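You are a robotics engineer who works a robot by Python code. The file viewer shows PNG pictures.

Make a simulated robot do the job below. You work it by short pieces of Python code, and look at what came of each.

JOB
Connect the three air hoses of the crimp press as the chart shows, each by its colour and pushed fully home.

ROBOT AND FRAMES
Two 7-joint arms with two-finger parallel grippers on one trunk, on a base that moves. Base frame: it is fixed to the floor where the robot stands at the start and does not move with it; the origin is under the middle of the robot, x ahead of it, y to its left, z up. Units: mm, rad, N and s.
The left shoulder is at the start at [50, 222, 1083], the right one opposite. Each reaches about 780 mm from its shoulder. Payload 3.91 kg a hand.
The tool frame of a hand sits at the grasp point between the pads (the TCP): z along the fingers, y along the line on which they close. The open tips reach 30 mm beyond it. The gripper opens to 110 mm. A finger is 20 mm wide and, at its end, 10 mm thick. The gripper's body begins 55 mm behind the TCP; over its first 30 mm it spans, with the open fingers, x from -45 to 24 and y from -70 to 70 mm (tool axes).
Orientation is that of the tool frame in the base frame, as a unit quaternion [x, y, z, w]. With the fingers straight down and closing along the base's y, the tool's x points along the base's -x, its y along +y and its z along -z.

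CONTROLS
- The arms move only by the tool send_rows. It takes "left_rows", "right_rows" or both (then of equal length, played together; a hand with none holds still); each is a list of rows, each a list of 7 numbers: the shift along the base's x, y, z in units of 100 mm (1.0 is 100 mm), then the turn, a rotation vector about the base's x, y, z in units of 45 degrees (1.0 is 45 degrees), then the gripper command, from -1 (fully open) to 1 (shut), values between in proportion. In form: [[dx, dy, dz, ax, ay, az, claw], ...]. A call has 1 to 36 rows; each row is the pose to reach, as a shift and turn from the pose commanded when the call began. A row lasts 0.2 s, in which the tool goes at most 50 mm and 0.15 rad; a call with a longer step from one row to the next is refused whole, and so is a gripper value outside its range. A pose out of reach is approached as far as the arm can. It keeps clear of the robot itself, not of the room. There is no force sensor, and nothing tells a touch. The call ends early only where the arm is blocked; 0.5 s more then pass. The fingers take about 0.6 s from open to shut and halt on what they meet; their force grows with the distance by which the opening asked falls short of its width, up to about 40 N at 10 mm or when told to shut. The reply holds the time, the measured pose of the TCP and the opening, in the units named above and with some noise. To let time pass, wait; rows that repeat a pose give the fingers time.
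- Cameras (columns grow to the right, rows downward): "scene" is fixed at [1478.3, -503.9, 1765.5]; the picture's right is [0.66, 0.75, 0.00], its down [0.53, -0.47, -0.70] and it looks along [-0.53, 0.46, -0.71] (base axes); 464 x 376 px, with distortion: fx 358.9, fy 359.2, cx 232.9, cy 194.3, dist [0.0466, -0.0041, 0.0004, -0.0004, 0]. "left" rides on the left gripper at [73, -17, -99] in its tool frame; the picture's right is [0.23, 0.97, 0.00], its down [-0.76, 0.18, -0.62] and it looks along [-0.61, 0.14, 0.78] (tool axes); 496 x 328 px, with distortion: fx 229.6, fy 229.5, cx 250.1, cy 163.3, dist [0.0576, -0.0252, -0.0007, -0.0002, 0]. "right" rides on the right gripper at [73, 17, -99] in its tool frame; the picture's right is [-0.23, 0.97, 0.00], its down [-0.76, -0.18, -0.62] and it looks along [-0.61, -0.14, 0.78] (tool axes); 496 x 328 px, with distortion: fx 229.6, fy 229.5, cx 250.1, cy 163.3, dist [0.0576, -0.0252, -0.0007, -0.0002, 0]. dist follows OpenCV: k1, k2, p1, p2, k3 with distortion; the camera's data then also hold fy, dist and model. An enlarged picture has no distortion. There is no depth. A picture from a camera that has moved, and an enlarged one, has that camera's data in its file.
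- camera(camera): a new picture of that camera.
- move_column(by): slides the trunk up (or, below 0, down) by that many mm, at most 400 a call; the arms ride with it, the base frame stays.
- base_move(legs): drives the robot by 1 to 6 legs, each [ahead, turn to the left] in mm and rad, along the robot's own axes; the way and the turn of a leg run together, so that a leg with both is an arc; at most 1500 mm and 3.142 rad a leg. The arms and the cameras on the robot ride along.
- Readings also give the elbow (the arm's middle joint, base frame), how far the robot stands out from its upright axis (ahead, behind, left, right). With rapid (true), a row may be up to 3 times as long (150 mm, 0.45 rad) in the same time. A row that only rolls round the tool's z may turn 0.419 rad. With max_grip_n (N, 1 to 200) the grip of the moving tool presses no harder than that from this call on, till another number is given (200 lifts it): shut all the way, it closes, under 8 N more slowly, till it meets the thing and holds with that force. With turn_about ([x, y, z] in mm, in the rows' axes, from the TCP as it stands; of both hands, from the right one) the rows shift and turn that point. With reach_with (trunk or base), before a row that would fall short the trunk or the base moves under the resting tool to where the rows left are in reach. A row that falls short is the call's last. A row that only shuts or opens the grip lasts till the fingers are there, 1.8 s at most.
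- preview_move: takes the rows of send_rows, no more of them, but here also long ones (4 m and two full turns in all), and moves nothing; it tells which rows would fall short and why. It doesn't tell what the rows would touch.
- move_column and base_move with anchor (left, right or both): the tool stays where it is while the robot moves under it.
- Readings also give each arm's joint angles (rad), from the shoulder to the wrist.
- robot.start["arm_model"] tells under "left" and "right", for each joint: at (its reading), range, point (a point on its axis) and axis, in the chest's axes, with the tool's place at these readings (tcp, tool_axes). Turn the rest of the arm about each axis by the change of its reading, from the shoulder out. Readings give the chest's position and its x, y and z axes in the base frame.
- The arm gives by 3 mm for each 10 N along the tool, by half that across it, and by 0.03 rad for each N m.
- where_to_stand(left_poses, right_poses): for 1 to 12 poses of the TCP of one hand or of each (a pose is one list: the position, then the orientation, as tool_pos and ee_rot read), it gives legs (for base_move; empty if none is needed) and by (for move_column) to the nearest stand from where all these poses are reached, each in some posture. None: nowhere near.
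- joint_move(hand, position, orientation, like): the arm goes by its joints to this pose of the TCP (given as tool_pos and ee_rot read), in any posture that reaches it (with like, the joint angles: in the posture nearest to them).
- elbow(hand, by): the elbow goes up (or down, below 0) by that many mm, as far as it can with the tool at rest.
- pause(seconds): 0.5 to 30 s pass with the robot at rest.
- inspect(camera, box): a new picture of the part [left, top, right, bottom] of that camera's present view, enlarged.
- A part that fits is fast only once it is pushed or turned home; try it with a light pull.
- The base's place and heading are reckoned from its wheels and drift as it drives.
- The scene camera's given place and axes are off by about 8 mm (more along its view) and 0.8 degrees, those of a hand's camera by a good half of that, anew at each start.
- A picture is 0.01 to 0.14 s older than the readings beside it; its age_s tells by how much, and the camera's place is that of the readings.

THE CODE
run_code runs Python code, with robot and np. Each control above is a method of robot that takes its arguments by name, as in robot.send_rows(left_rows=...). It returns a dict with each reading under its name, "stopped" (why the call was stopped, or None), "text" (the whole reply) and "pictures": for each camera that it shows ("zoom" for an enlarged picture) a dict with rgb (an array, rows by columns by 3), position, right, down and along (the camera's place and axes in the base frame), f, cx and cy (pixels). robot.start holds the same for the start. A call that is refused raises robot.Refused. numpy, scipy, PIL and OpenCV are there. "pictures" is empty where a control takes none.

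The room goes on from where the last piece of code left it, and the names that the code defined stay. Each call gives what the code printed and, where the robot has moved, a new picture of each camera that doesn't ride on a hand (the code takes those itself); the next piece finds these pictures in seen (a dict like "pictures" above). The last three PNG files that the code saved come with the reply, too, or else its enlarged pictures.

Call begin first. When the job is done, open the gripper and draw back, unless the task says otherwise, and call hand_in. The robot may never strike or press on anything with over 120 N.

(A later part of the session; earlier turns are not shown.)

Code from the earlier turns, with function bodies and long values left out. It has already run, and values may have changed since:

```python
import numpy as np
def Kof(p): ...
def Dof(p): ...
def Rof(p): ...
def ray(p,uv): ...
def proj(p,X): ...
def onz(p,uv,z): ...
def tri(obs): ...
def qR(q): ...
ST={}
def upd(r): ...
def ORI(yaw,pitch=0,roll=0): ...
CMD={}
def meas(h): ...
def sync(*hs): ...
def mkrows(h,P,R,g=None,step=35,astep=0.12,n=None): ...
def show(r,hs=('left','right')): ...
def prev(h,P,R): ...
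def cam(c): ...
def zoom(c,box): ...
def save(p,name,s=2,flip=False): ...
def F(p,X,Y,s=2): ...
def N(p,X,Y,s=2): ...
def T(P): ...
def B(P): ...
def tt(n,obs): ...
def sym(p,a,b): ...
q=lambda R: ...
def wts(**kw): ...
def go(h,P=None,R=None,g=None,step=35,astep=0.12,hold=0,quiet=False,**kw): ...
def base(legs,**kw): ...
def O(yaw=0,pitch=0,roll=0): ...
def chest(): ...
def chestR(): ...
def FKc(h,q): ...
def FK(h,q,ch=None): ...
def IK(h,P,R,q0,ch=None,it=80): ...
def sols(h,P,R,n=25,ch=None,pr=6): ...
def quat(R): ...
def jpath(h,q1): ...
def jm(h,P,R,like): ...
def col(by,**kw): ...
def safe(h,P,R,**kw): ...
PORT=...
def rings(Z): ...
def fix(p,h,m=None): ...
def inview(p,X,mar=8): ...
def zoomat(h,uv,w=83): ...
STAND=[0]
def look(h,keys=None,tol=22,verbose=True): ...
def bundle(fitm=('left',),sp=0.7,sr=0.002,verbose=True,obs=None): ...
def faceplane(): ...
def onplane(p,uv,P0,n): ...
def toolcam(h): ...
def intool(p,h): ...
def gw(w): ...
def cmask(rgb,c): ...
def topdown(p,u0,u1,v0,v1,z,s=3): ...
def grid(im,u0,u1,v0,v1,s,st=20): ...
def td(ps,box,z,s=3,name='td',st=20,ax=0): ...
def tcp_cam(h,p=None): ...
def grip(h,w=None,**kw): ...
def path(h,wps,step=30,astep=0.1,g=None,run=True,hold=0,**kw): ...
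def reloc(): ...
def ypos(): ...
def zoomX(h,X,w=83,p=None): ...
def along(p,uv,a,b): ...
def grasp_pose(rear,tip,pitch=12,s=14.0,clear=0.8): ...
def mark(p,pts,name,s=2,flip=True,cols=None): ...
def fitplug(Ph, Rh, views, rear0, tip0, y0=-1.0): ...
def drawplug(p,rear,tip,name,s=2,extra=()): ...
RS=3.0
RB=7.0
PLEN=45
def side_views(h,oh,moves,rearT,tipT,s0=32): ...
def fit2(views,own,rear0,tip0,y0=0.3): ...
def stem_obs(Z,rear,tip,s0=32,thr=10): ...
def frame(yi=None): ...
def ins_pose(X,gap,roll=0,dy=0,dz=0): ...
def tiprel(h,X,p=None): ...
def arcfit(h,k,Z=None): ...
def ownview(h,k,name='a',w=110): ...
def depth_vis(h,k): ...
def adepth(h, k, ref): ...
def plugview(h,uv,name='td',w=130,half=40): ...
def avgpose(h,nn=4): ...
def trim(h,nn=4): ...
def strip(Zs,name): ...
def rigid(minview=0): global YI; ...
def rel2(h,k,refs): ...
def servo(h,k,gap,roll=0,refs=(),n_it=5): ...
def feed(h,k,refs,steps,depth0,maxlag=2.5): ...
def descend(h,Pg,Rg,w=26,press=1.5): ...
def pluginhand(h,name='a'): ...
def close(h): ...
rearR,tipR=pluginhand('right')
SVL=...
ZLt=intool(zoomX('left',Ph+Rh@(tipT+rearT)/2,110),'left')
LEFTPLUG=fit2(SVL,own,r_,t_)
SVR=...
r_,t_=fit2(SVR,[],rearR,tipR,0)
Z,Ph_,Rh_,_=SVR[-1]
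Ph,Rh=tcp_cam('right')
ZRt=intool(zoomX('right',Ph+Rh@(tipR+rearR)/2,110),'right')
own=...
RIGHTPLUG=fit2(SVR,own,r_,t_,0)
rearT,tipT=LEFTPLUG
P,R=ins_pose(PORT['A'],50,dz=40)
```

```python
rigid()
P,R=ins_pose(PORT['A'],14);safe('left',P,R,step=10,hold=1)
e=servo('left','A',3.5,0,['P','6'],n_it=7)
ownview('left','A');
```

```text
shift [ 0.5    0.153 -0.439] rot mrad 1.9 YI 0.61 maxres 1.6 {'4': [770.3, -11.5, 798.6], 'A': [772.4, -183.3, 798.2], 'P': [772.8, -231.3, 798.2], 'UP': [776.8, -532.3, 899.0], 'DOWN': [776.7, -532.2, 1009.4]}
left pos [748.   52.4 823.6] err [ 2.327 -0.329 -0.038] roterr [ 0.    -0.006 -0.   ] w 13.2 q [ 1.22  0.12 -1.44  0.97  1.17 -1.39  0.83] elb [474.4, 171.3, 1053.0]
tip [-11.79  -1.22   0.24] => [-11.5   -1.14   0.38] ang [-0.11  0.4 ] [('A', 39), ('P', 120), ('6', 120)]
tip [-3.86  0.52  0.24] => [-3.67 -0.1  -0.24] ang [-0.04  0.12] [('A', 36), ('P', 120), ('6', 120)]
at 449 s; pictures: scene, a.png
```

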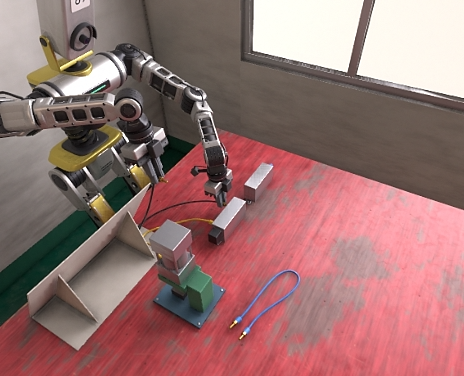

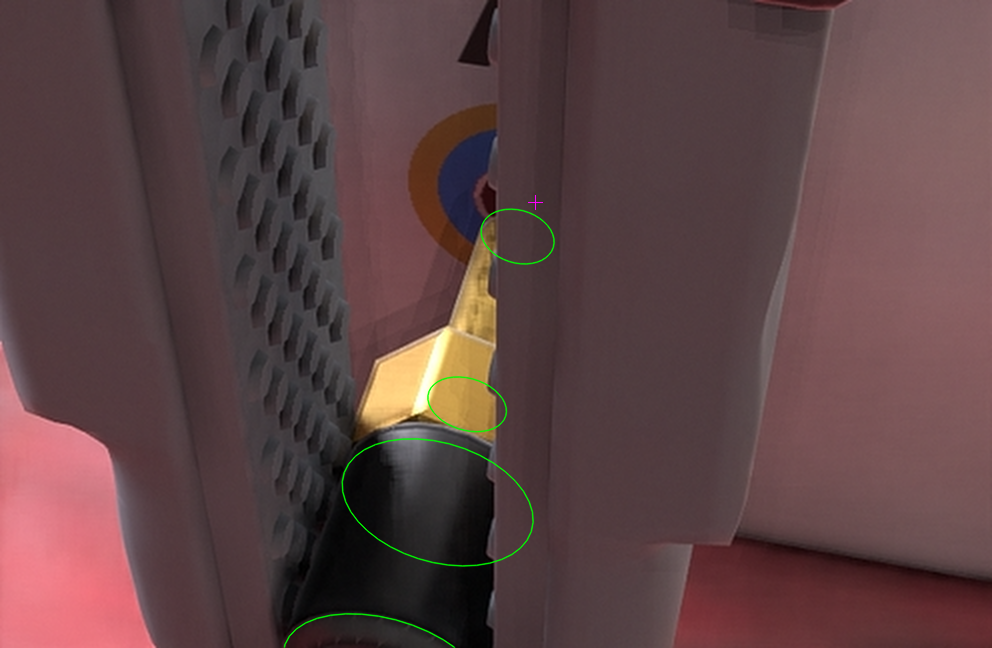

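```python
dep=feed('left','A',['P','6'],[3,2,2,2,2],e[0],3.0)
e2=rel2('left','A',['P','6'])[0]
if e2[0]>3:
    dep=feed('left','A',['P','6'],[2]*9,dep,9)
ownview('left','A');
```

```text
cmd -0.7 tip [ 0.  -0.4  0.3] lag -0.7 adepth 0.09 ang [0.02 0.19] w 13.2
cmd 1.3 tip [1.9 0.1 0. ] lag -0.6 adepth 1.93 ang [0.04 0.1 ] w 13.2
cmd 3.3 tip [ 3.1 -0.2  0.2] lag 0.2 adepth 3.22 ang [-0.01  0.16] w 13.2
cmd 5.3 tip [ 4.9  0.  -0. ] lag 0.5 adepth 4.8 ang [ 0.1  -0.07] w 13.2
cmd 7.3 tip [5.8 0.  0. ] lag 1.6 adepth 5.75 ang [ 0.02 -0.15] w 13.2
cmd 9.3 tip [ 6.4 -0.1  0. ] lag 2.9 adepth 6.38 ang [ 0.15 -0.31] w 13.2
cmd 11.3 tip [ 9.  -0.1  0.2] lag 2.3 adepth 9.11 ang [ 0.08 -0.15] w 13.2
cmd 13.3 tip [11.1 -0.1  0.1] lag 2.3 adepth 11.11 ang [ 0.09 -0.15] w 13.2
cmd 15.3 tip [12.4  0.1 -0.1] lag 3.0 adepth 12.12 ang [ 0.22 -0.23] w 13.2
cmd 17.3 tip [12.7 -0.   0. ] lag 4.7 adepth 12.65 ang [ 0.01 -0.52] w 13.2
cmd 19.3 tip [13.7  0.  -0.1] lag 5.6 adepth 13.63 ang [ 0.06 -0.81] w 13.2
cmd 21.3 tip [16.8  0.  -0.2] lag 4.6 adepth 16.63 ang [ 0.13 -0.48] w 13.2
cmd 23.3 tip [17.9 -0.1 -0.2] lag 5.4 adepth 17.76 ang [ 0.21 -0.63] w 13.2
cmd 25.3 tip [18.1 -0.  -0.4] lag 7.2 adepth 17.73 ang [ 0.25 -0.98] w 13.2
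at 462 s; pictures: scene, a.png
```

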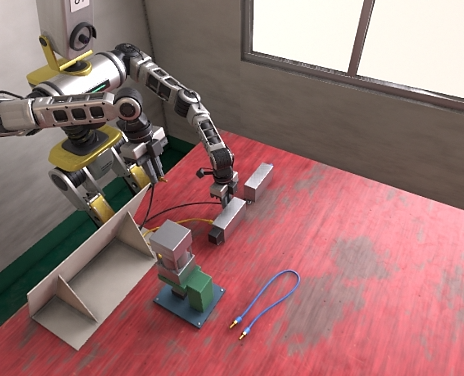

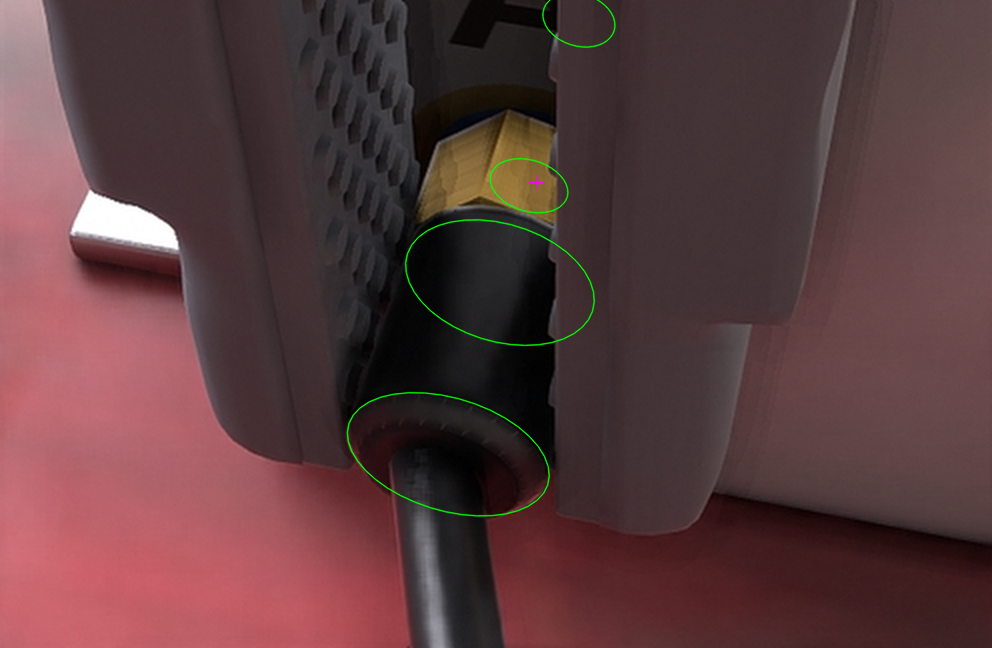

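```python
def pulltest(h,k,refs,dep,steps=(1.5,-5,-4,-3,3)):
    n,l,up=frame()
    for s in steps:
        dep+=s;go(h,CMD[h][0]+n*s,CMD[h][1],step=2,hold=2,quiet=True);e2,e,ang,inf=rel2(h,k,refs);print(round(dep,1),e2.round(2),ang.round(2),ST[h+'_width'])
    return dep
dep=pulltest('left','A',['P','6'],dep)
grip('left',26)
P,R=CMD['left'];n,l,up=frame();go('left',P-R[:,2]*55-n*4,R,step=10,quiet=True)
safe('left',B([745,-100,900]),O(-75,20),g=-1)
p=cam('left')
Z=fix(zoomX('left',PORT['A']-n*12,83,p),'left');save(Z,'a',2,True);save(p,'l',2,True)
```

```text
26.8 [17.97 -0.13 -0.39] [ 0.13 -1.27] 13.2
21.8 [18.3  -0.   -0.61] [ 0.21 -0.75] 13.2
17.8 [17.98 -0.11 -0.16] [0.09 0.09] 13.2
14.8 [18.12 -0.03 -0.35] [0.24 0.61] 13.2
17.8 [18.06 -0.03 -0.31] [0.09 0.24] 13.2
width 26.5 None
left pos [738.3 138.2 900.9] err [-0.421 -0.782  0.9  ] roterr [-0.003 -0.004 -0.001] w 109.9 q [ 1.26  0.47 -1.28  1.16  1.49 -1.32 -0.72] elb [420.2, 258.3, 1078.4]
at 472 s; pictures: scene, a.png, l.png
```

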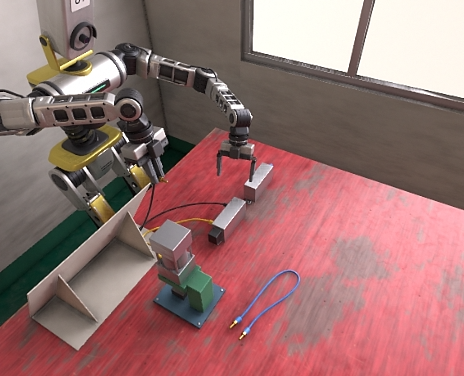

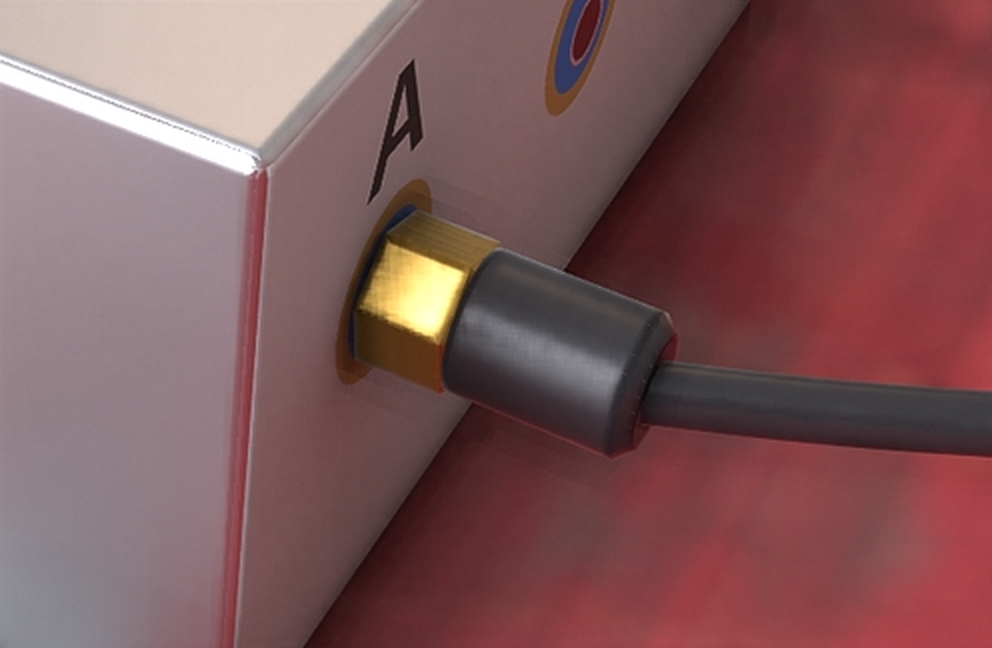

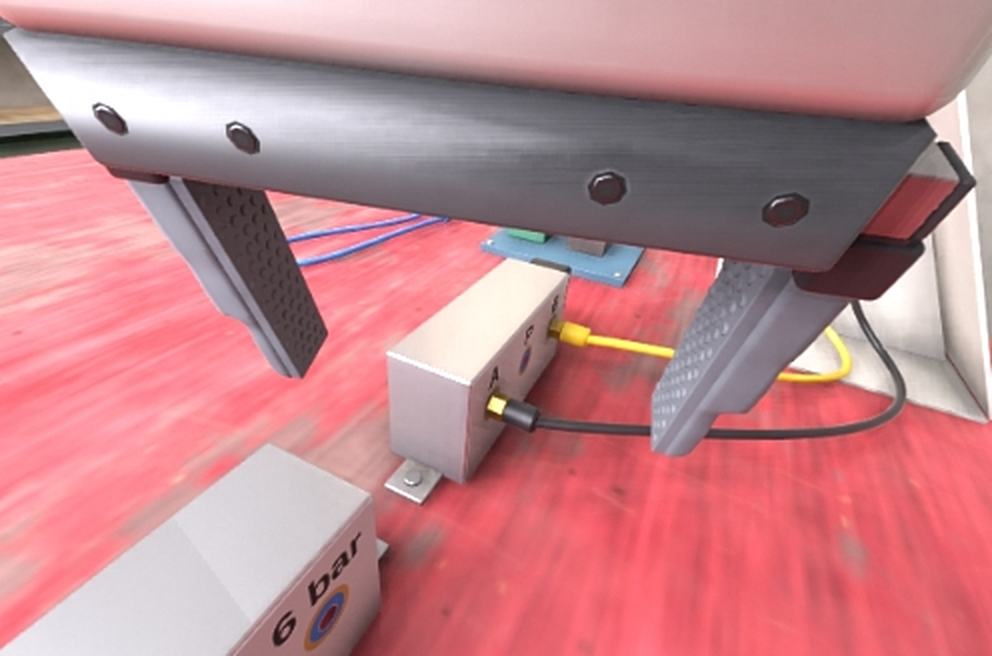

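```python
rearT,tipT=RIGHTPLUG
Ph,Rh=tcp_cam('right');Z=intool(zoomX('right',Ph+Rh@(tipT+rearT)/2,110),'right');drawplug(Z,rearT,tipT,'b')
P,R=ins_pose(PORT['DOWN'],30,dz=60);safe('right',P,R,step=14,quiet=True);look('right',['DOWN','P'])
P,R=ins_pose(PORT['DOWN'],25);safe('right',P,R,step=10);print(T(ST['right_elbow']))
safe('left',B([720,-200,1000]),O(-80,35),quiet=True)
safe('left',B([715,-310,1010]),O(-80,42),step=15);look('left',['DOWN'])
SV2=side_views('right','left',[None,('left',B([715,-300,1020]),O(-82,42)),('left',B([720,-305,1005]),O(-78,42))],rearT,tipT)
fit2(SV2,[],rearT,tipT,0)
Z,Ph_,Rh_,_=SV2[-1];drawplug(Z,Ph_+Rh_@rearT,Ph_+Rh_@tipT,'a',extra=[PORT['DOWN']])
```

```text
right saw []
right pos [ 846.1 -281.9 1034.7] err [-0.486 -0.827 -0.297] roterr [0.002 0.003 0.001] w 13.1 q [ 2.07  0.84 -2.12  1.45 -1.3   1.33 -2.63] elb [615.0, -493.3, 1246.1]
[ 429.004 -661.457 1246.1  ]
left pos [ 779.3  -70.9 1010.2] err [ 3.123 -1.083  0.2  ] roterr [ 0.001  0.001 -0.003] w 109.9 q [ 1.34  0.17 -1.18  1.21  1.56 -1.15 -0.5 ] elb [476.4, 188.6, 1090.6]
left saw [('DOWN', np.float64(1.7))]
  n 7 [ 6.1  6.   6.   6.   6.   5.9 45.5]
  n 7 [ 6.   6.   5.8  5.8  5.8  5.8 45.5]
  n 7 [ 6.   6.   6.   6.   6.   6.  45.5]
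rear [13.73  -0.005 22.533] tip [-30.77   -0.029  29.224] pitch 8.6 yaw -0.0 maxres 0.6
shifts [[0.2, -0.0, 0.1], [-0.3, 0.1, 0.2], [0.2, -0.1, -0.4]]
at 481 s; pictures: scene, b.png, a.png
```

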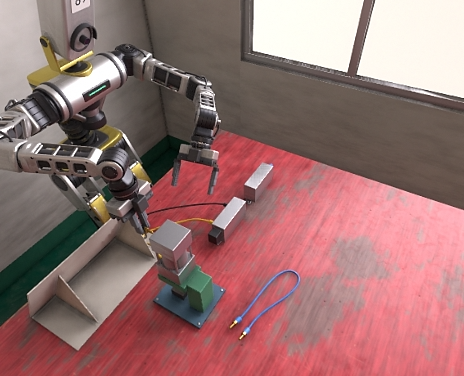

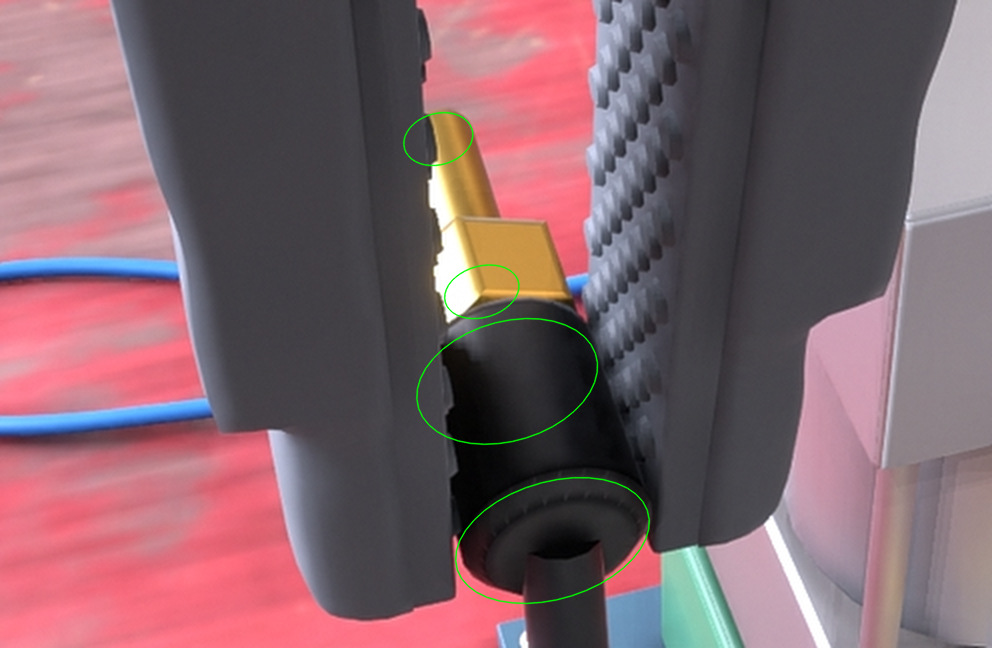

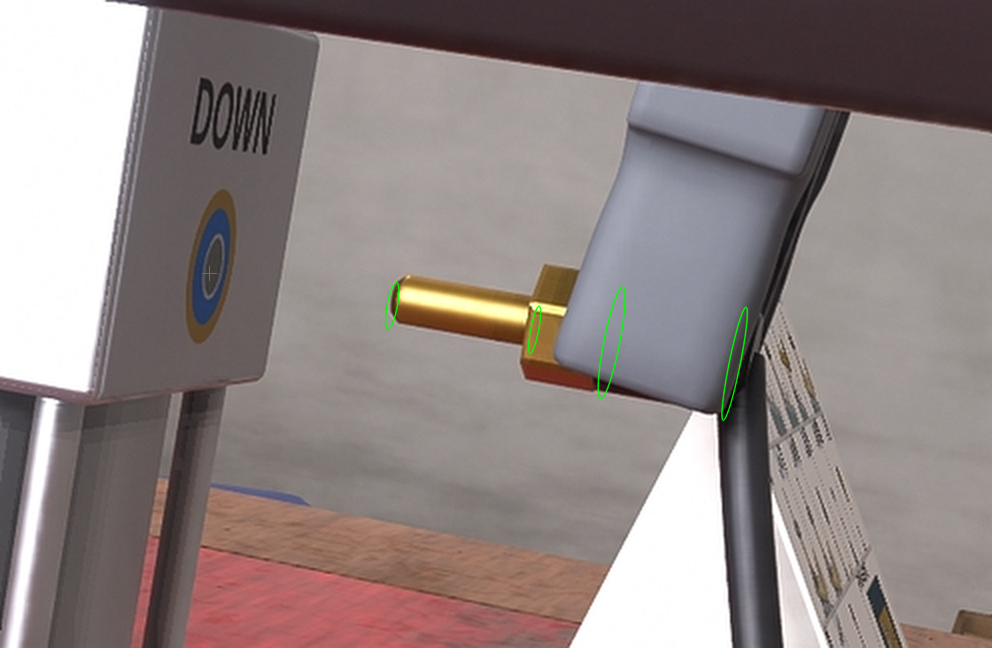

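```python
def sidecheck(h,oh,k):
    n,l,up=frame();Ph,Rh=tcp_cam(h);r,t=Ph+Rh@rearT,Ph+Rh@tipT
    Z=fix(zoomX(oh,PORT[k]-n*10,83),oh);ob=stem_obs(Z,r,t,s0=33)
    pts=[onplane(Z,o[1],PORT[k],l) for o in ob if o[0]=='c'];c=[x for x in rings(Z)]
    cc=min([onplane(Z,x[0],PORT[k],l) for x in c],key=lambda X:np.linalg.norm(X-PORT[k])) if c else None
    if cc is None or len(pts)<3: return None,Z
    s=np.array([(X-cc)@n for X in pts]);z=np.array([(X-cc)@up for X in pts]);a=np.polyfit(s,z,1)
    tp=[(onplane(Z,o[1],PORT[k],l)-cc)@n-(o[2]-PLEN) for o in ob if o[0]=='t']
    return dict(dz=round(float(z[-1]),2),slope=round(float(np.degrees(a[0])),1),gap=np.round(tp,1)),Z
P,R=ins_pose(PORT['DOWN'],12);safe('right',P,R,step=6,hold=1,quiet=True)
e=servo('right','DOWN',6,0,[],n_it=5)
s,Z=sidecheck('right','left','DOWN');print(s);save(Z,'b',2,True);ownview('right','DOWN');
```

```text
tip [-11.89   1.06  -0.14] => [-11.79   0.08   0.11] ang [ 0.07 -0.16] [('DOWN', 60)]
tip [-5.39  0.72 -0.55] => [-5.39  0.72 -0.55] ang [-0.03  0.03] []
tip [-6.81 -0.86  0.19] => [-7.08 -0.6  -0.15] ang [-0.02 -0.04] [('DOWN', 41)]
tip [-5.96 -0.57  0.53] => [-6.26 -0.96  0.25] ang [0.01 0.32] [('DOWN', 41)]
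tip [-5.4   0.78  0.84] => [-5.82  0.5   0.41] ang [ 0.06 -0.02] [('DOWN', 49)]
{'dz': 0.14, 'slope': 2.3, 'gap': array([-4.9])}
at 485 s; pictures: scene, b.png, a.png
```

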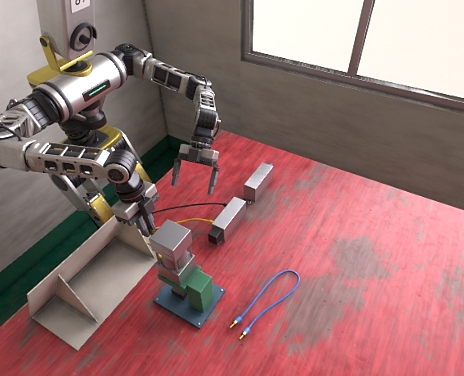

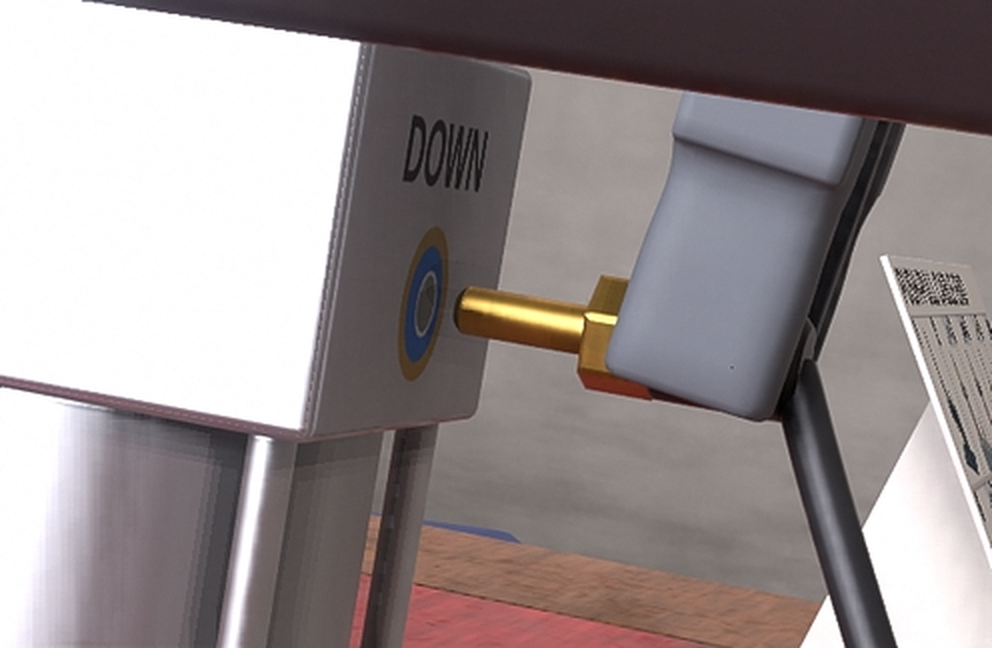

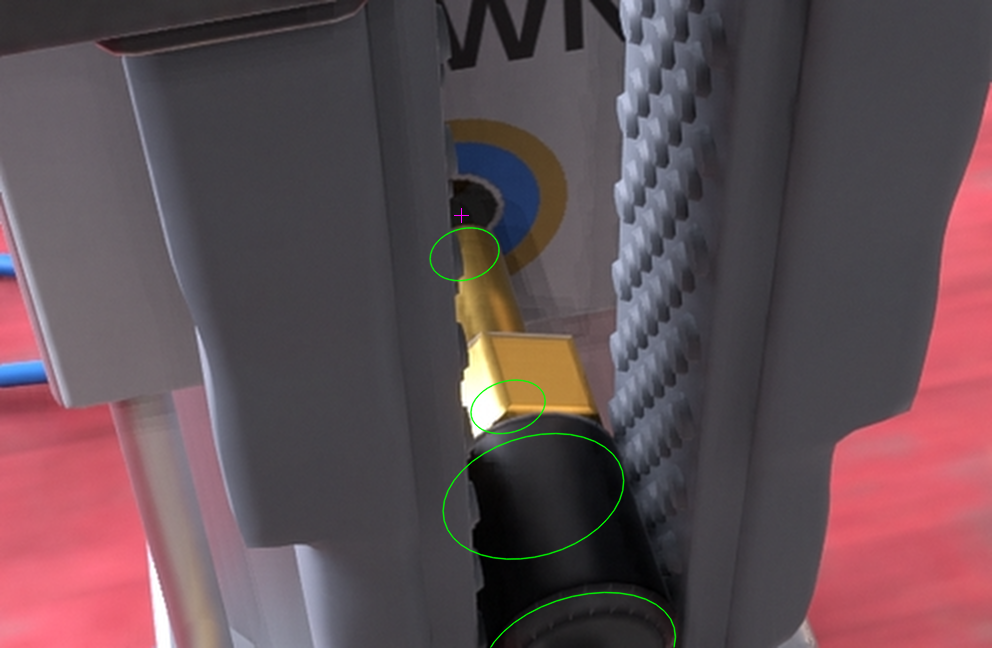

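```python
n,l,up=frame()
go('right',CMD['right'][0]+n*2-l*0.4,CMD['right'][1],step=2,hold=2,quiet=True);e=rel2('right','DOWN',[])[0];print(e)
sb=np.round(proj(fix(cam('left'),'left'),PORT['DOWN']-n*10));sbox=[sb[0]-41,sb[1]-27,sb[0]+42,sb[1]+28]
dep=e[0];Zs=[]
for st in [[3,2],[2,2]]:
    dep=feed('right','DOWN',[],st,dep,3.0);Zs.append(zoom('left',sbox))
strip(Zs,'a')
```

```text
[-3.722  0.195 -0.691]
cmd -0.7 tip [-0.4 -0.7 -0.3] lag -0.3 adepth None ang [-0.01  0.01] w 13.1
cmd 1.3 tip [ 0.4 -0.1  0.4] lag 0.9 adepth None ang [ 0.05 -0.07] w 13.1
cmd 3.3 tip [ 2.2 -0.   0.2] lag 1.1 adepth None ang [0.11 0.1 ] w 13.1
cmd 5.3 tip [ 4.7 -0.1 -0.6] lag 0.6 adepth None ang [0.11 0.15] w 13.1
at 489 s; pictures: scene, a.png
```

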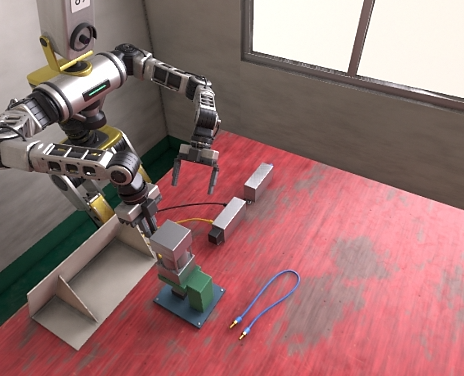

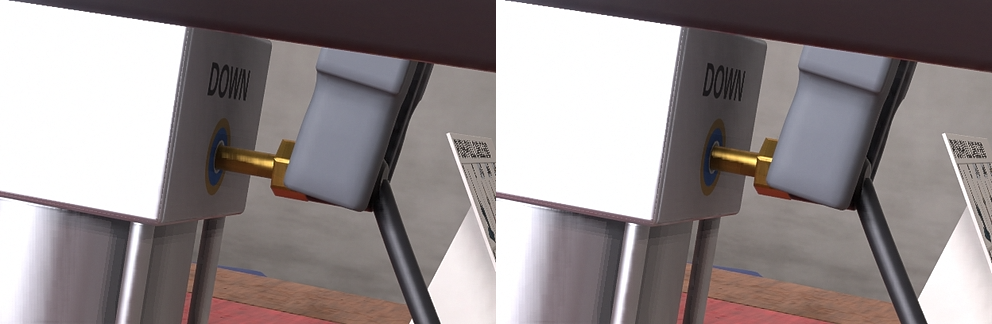

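```python
Zs=[]
for st in [[2,2,2,2],[2,2,2],[2,2],[2]]:
    dep=feed('right','DOWN',[],st,dep,9.5);Zs.append(zoom('left',sbox))
strip(Zs,'a')
```

```text
cmd 7.3 tip [ 5.4 -0.  -0.1] lag 1.9 adepth None ang [ 0.05 -0.26] w 13.1
cmd 9.3 tip [ 8.3  0.  -0.4] lag 1.0 adepth None ang [ 0.04 -0.25] w 13.1
cmd 11.3 tip [11.2 -0.2 -1.3] lag 0.1 adepth None ang [ 0.1  -0.25] w 13.1
cmd 13.3 tip [10.6  0.1  0.1] lag 2.7 adepth None ang [-0.06 -0.28] w 13.1
cmd 15.3 tip [10.8  0.2  0.3] lag 4.4 adepth None ang [-0.01 -0.48] w 13.1
cmd 17.3 tip [12.3 -0.  -0.3] lag 4.9 adepth None ang [ 0.05 -0.8 ] w 13.1
cmd 19.3 tip [12.3  0.1  0.3] lag 7.0 adepth None ang [ 0.1  -0.88] w 13.1
cmd 21.3 tip [15.6  0.1 -0.1] lag 5.7 adepth None ang [ 0.2  -0.86] w 13.1
cmd 23.3 tip [16.5  0.2  0.6] lag 6.8 adepth None ang [ 0.16 -0.88] w 13.1
cmd 25.3 tip [17.1  0.1 -0.1] lag 8.1 adepth None ang [ 0.06 -1.09] w 13.1
at 498 s; pictures: scene, a.png
```

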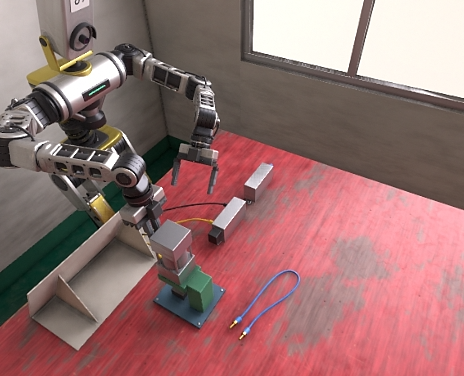

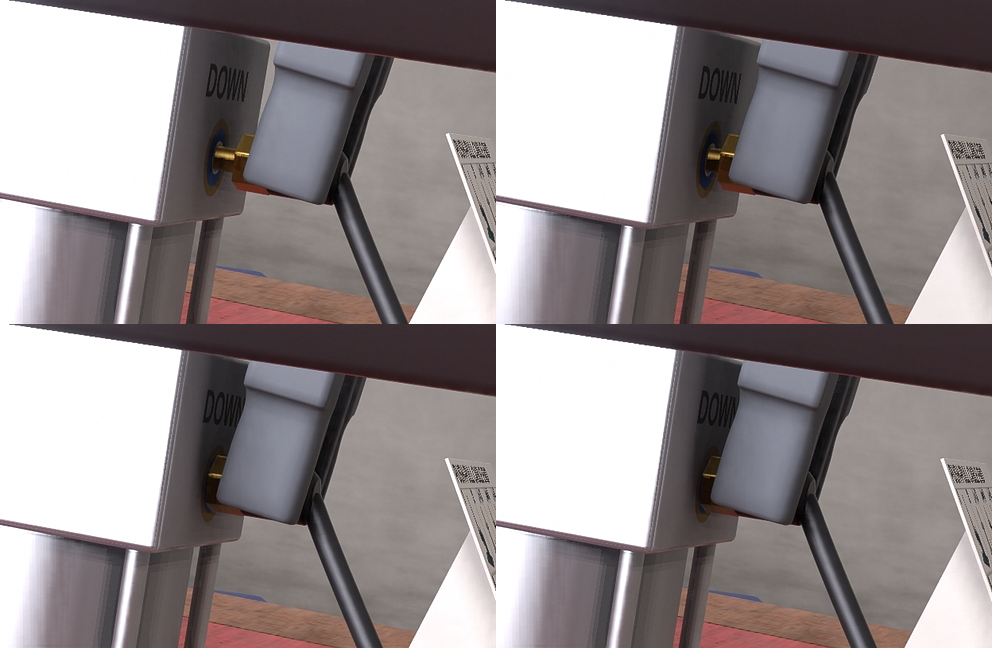

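```python
Zs=[]
dep=pulltest('right','DOWN',[],dep,(1.5,));Zs.append(zoom('left',sbox))
dep=pulltest('right','DOWN',[],dep,(-5,-4,-4));Zs.append(zoom('left',sbox))
dep=pulltest('right','DOWN',[],dep,(3.5,));Zs.append(zoom('left',sbox))
grip('right',26)
P,R=CMD['right'];go('right',P-R[:,2]*60-n*4,R,step=10,quiet=True)
Zs.append(zoom('left',sbox));strip(Zs,'a');save(Zs[-1],'b',2,True)
```

```text
26.8 [17.06  0.15 -0.17] [ 0.02 -1.46] 13.6
21.8 [16.83  0.25  0.11] [ 0.04 -0.99] 12.9
17.8 [17.53  0.02 -0.49] [-0.06 -0.45] 12.9
13.8 [17.04  0.13  0.08] [0.16 0.33] 12.9
17.3 [16.78  0.22  0.16] [ 0.08 -0.21] 12.9
width 26.2 None
at 506 s; pictures: scene, a.png, b.png
```

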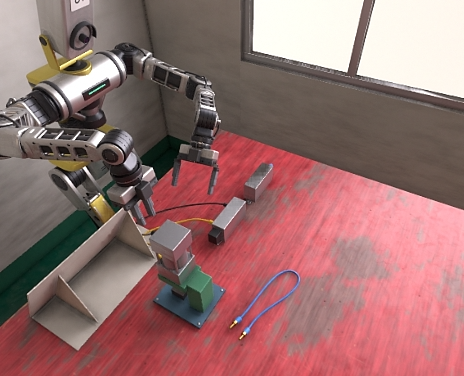

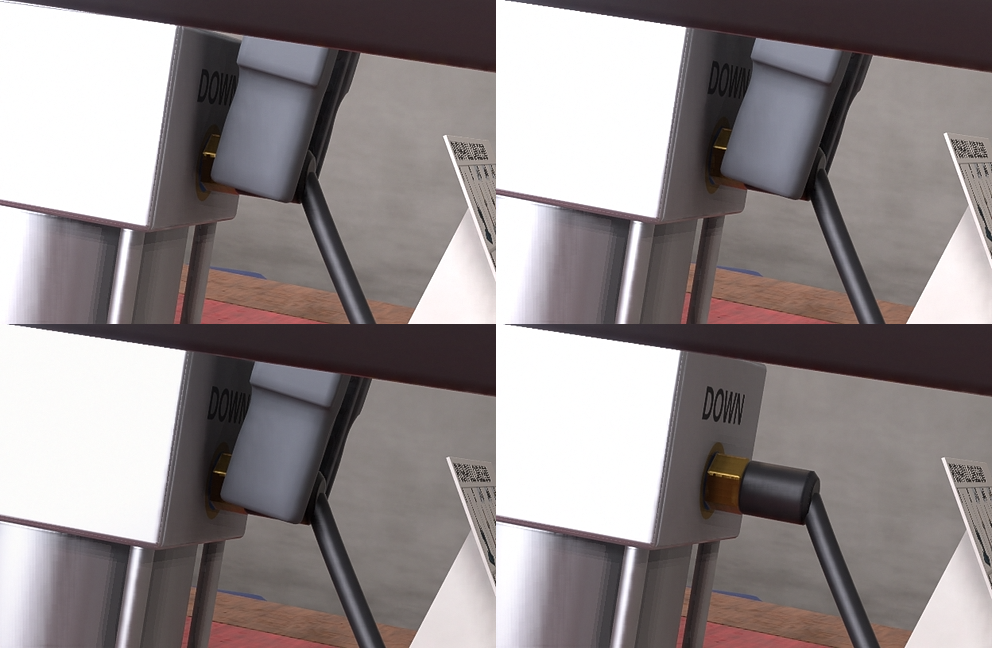

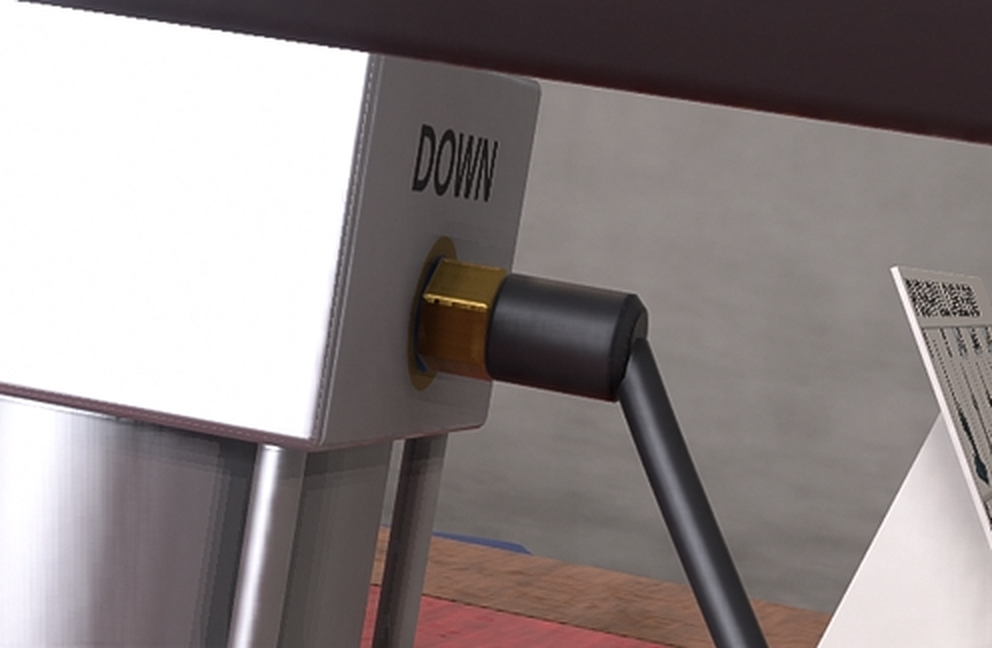

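```python
safe('left',B([720,-150,1020]),O(-50,35),quiet=True)
safe('right',B([680,-520,1200]),O(0,12),quiet=True,g=-1)
safe('right',B([480,-440,1230]),O(0,12))
safe('left',B([840,-80,1010]),O(-10,30))
r=base([[0,-0.7]],anchor='left');show(r);print(T(meas('right')[0]),T(ST['left_elbow']))
safe('left',B([900,-130,1010]),O(-10,30))
r=base([[0,-0.66]],anchor='left');show(r);STAND[0]+=1;print(T(meas('right')[0]),T(ST['left_elbow']))
```

```text
right pos [ 593.6 -268.8 1229. ] err [-0.281 -1.769 -1.   ] roterr [-0.    -0.004 -0.004] w 109.6 q [ 2.74  0.96 -1.89  2.07 -0.88  1.76 -2.03] elb [515.1, -549.4, 1323.5]
left pos [ 823.8  186.7 1011.4] err [ 1.163 -1.1    1.4  ] roterr [ 0.001 -0.002  0.   ] w 109.9 q [ 1.47  0.36 -1.27  1.03  1.12 -1.27  0.46] elb [453.1, 236.3, 1127.8]
base [ 183.108 -232.977] -39.900508876432035 dt 6.7999999999999545 None [474.0, 293.0, 602.0, 522.0]
left pos [ 833.2  171.1 1009.9] err [0. 0. 0.] roterr [0. 0. 0.] w 109.9 q [ 1.2   1.64 -1.16  1.81  1.25 -1.2   0.74] elb [483.7, 298.0, 1163.7]
right pos [ 439.4 -476.5 1229. ] err [0. 0. 0.] roterr [0. 0. 0.] w 109.6 q [ 2.72  0.97 -1.87  2.08 -0.89  1.75 -2.02] elb [192.5, -638.8, 1325.0]
[ 267.56 -590.37 1229.  ] [ 552.807  131.051 1163.7  ]
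left pos [ 894.9  160.8 1009.8] err [-0.402  1.632 -0.2  ] roterr [-0.004  0.002 -0.001] w 109.9 q [ 1.23  1.4  -1.11  1.53  1.19 -1.27  0.67] elb [542.3, 264.8, 1141.4]
base [ 177.262 -235.046] -79.14811784289343 dt 6.099999999999909 None [329.0, 293.0, 774.0, 522.0]
left pos [ 902.1  148.3 1009.5] err [0. 0. 0.] roterr [0. 0. 0.] w 109.9 q [ 1.28  2.49 -1.54  1.68  1.56 -0.91  0.45] elb [525.9, 183.5, 1222.4]
right pos [ 200.8 -530.6 1228.8] err [0. 0. 0.] roterr [0. 0. 0.] w 109.6 q [ 2.71  0.97 -1.85  2.07 -0.89  1.76 -2.02] elb [-90.9, -509.1, 1317.3]
[  24.04  -566.815 1228.8  ] [ 556.92     9.091 1222.4  ]
at 526 s; pictures: scene
```

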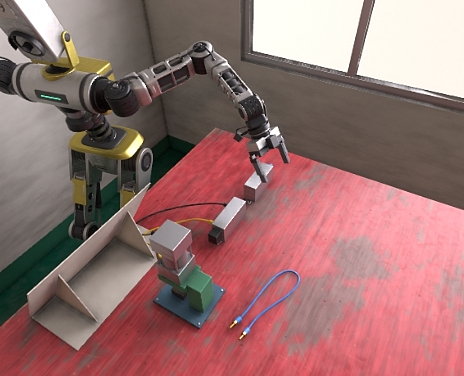

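```python
safe('left',B([1000,-280,1030]),O(0,30),g=gw(60));print(T(ST['left_elbow']))
col(-130);print(T(meas('left')[0]),T(ST['left_elbow']),ST['left_joint angles'])
p=cam('left');save(p,'l',2,True);LB=fix(p,'left')
td([LB],(1000,1130,-460,-240),762,4)
```

```text
left pos [1038.    47.8 1029.9] err [ 0.657 -0.353 -0.1  ] roterr [ 0.004  0.004 -0.002] w 60.3 q [ 1.05  1.93 -1.2   1.21  1.43 -1.13  0.77] elb [673.8, 102.6, 1206.5]
[ 671.939 -114.157 1206.5  ]
chest [241.7, -166.8, 1027.3] None [329.0, 293.0, 830.0, 522.0]
[1001.208 -280.666  901.2  ] [ 668.809 -114.702 1076.9  ] [1.07, 1.934, -1.213, 1.215, 1.414, -1.131, 0.77]
at 529 s; pictures: scene, l.png, td.png
```

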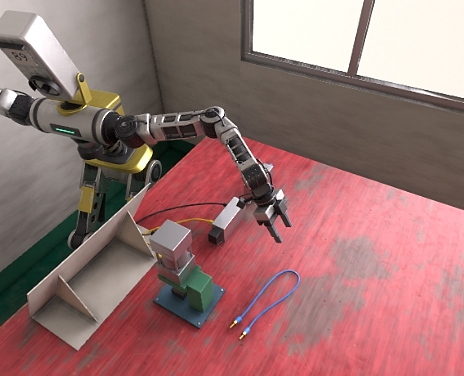

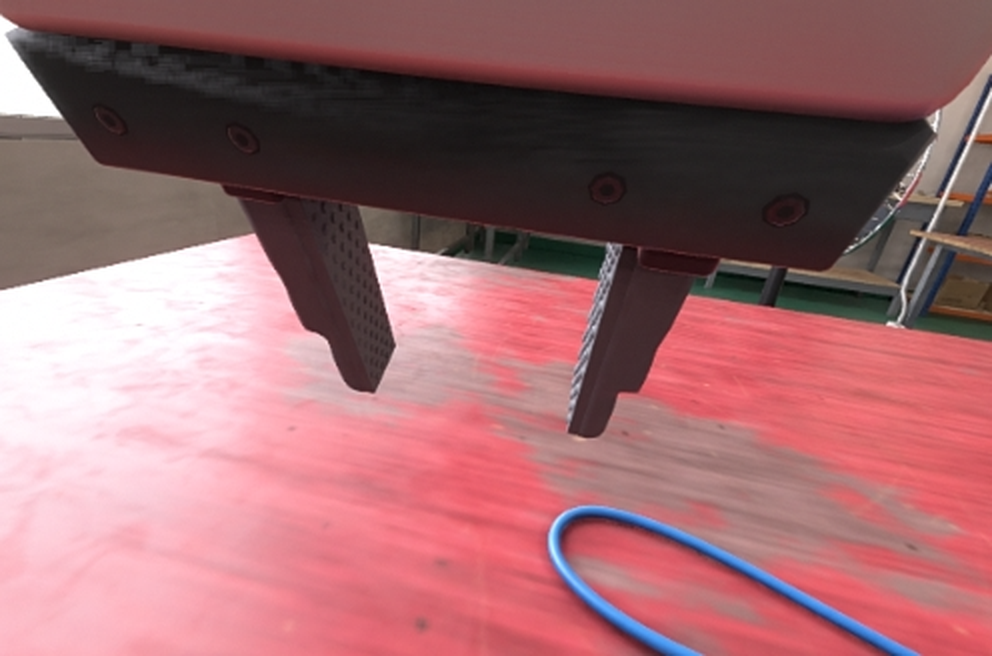

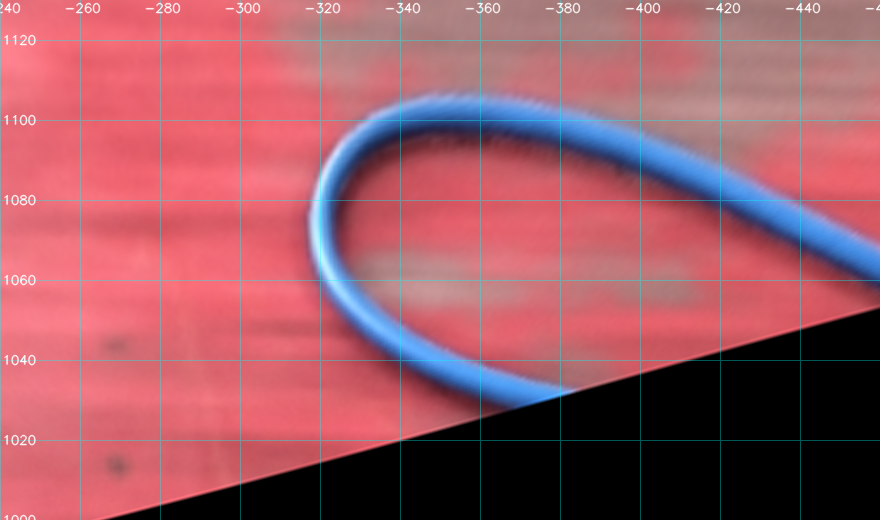

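```python
Rg=O(0,34);Pg=B([1074-10,-320.3,790.6])
print(prev('left',Pg+[0,0,-2],Rg))
descend('left',Pg,Rg,w=30,press=1.0)
p=cam('left');save(p,'l',2,True);print(T(ST['left_elbow']),ST['left_joint angles'])
```

```text
every row is in reach
offset [-1.997 -0.729 -0.175] [-2.541 -1.91   4.843]
6 [2.113 0.179 6.698]
2 [ 1.413  0.407 -0.006]
-1.0 [ 0.004 -0.207  0.17 ]
[ 699.99 -208.96 1014.2 ] [0.969, 1.546, -1.367, 0.686, 1.52, -0.801, 0.656]
at 535 s; pictures: scene, l.png
```

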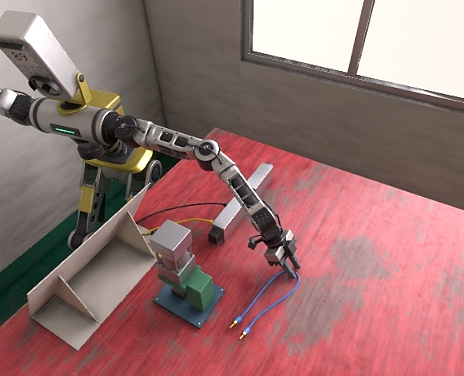

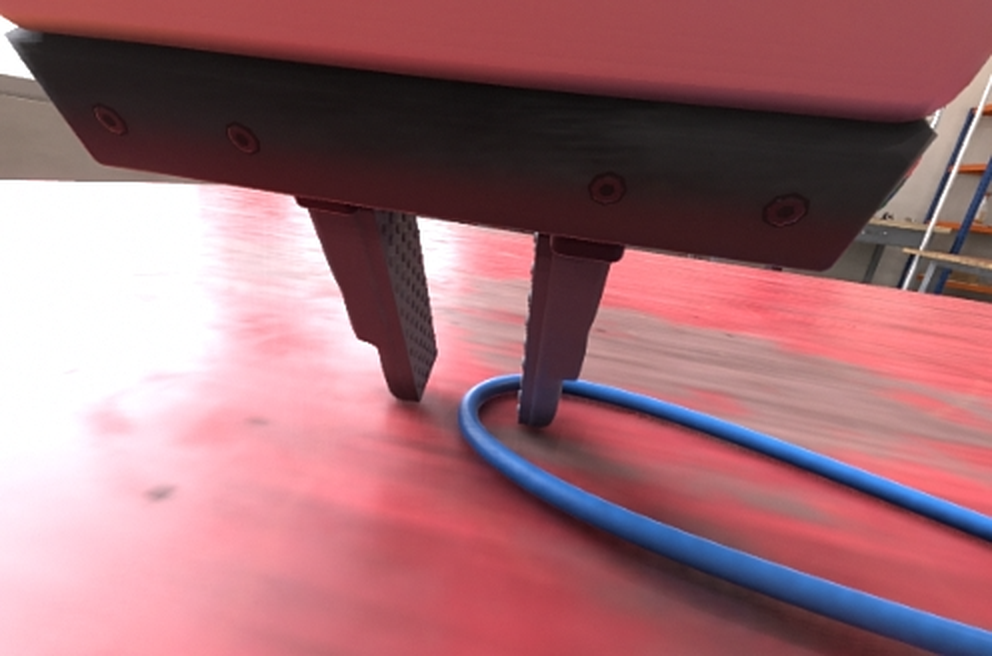

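```python
grip('left')
safe('left',B([1060,-322,830]),Rg,step=12,quiet=True);print(ST['left_width'])
if ST['left_width']>3:
    safe('left',B([1040,-330,980]),O(0,32),step=18)
    col(195)
    safe('left',B([980,-250,1210]),O(0,30),step=15)
    upd(robot.pause(seconds=3))
save(zoom('scene',[170,90,360,330]),'a',2)
```

```text
width 4.3 None
4.0
left pos [1092.1   12.4  979. ] err [ 1.08  -0.842 -1.   ] roterr [-0.002 -0.002 -0.005] w 3.9 q [ 1.31  1.56 -0.74  0.81  0.88 -1.48  0.5 ] elb [730.4, 26.9, 1035.1]
chest [242.0, -167.0, 1219.6] None [330.0, 293.0, 855.0, 522.0]
left pos [1008.4   70.3 1208.2] err [-0.535 -0.056 -1.8  ] roterr [0.004 0.004 0.006] w 4.2 q [ 1.36  1.93 -0.92  1.22  1.16 -1.6   0.6 ] elb [664.3, 111.1, 1250.8]
at 548 s; pictures: scene, a.png
```

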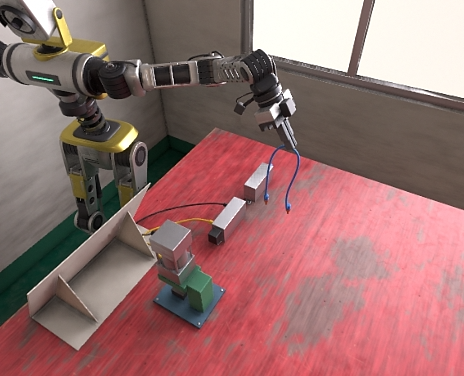

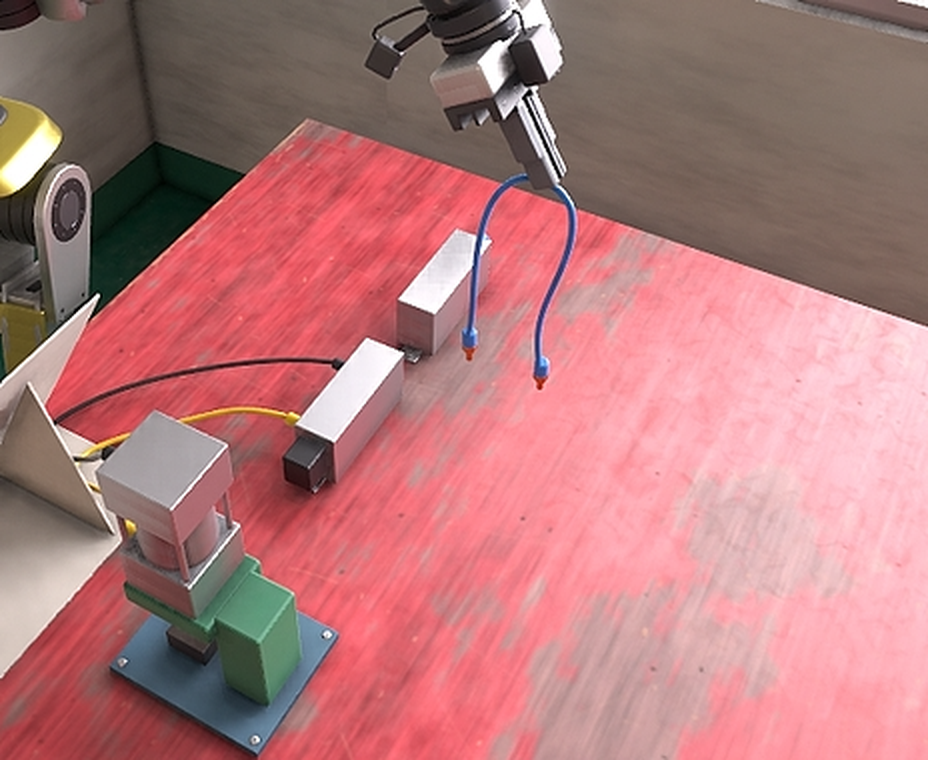

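```python
safe('left',B([900,-170,1210]),O(0,28),step=15,quiet=True)
r=base([[0,0.62]],anchor='left');show(r,('left',))
safe('left',B([760,-130,1200]),O(10,25),step=15)
r=base([[0,0.72]],anchor='left');show(r,('left',));STAND[0]+=1
safe('left',B([640,-100,1130]),O(25,20),step=12)
upd(robot.pause(seconds=6))
p=look('left',['2','4','6','P'],tol=30);save(p,'l',2,True)
save(zoom('scene',[130,90,290,260]),'a',2)
```

```text
base [ 178.49  -232.925] -42.70800207257307 dt 5.899999999999977 None [515.0, 293.0, 583.0, 523.0]
left pos [ 905.1  129.9 1210.5] err [0. 0. 0.] roterr [0. 0. 0.] w 4.2 q [ 1.42  1.19 -0.82  1.39  1.   -1.82  0.72] elb [603.8, 209.7, 1220.5]
left pos [ 762.8  117.2 1200.1] err [0.418 1.991 0.1  ] roterr [-0.004  0.003 -0.002] w 4.1 q [ 1.27  1.53 -0.73  2.    1.34 -1.96  1.24] elb [529.2, 270.3, 1231.3]
base [ 178.557 -234.316] 0.49301568029100235 dt 6.899999999999977 None [603.0, 293.0, 376.0, 524.0]
left pos [ 754.   131.4 1199.9] err [0. 0. 0.] roterr [0. 0. 0.] w 4.1 q [ 1.57  0.33 -1.06  1.32  1.02 -1.85  1.  ] elb [463.5, 226.8, 1238.8]
left pos [ 638.7  104.8 1129.7] err [-0.332 -1.213 -0.3  ] roterr [-0.    -0.003 -0.005] w 4.1 q [ 1.68  0.6  -1.43  1.87  1.37 -1.78  1.66] elb [413.8, 282.8, 1255.7]
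left saw [('6', np.float64(1.0))]
at 577 s; pictures: scene, l.png, a.png
```

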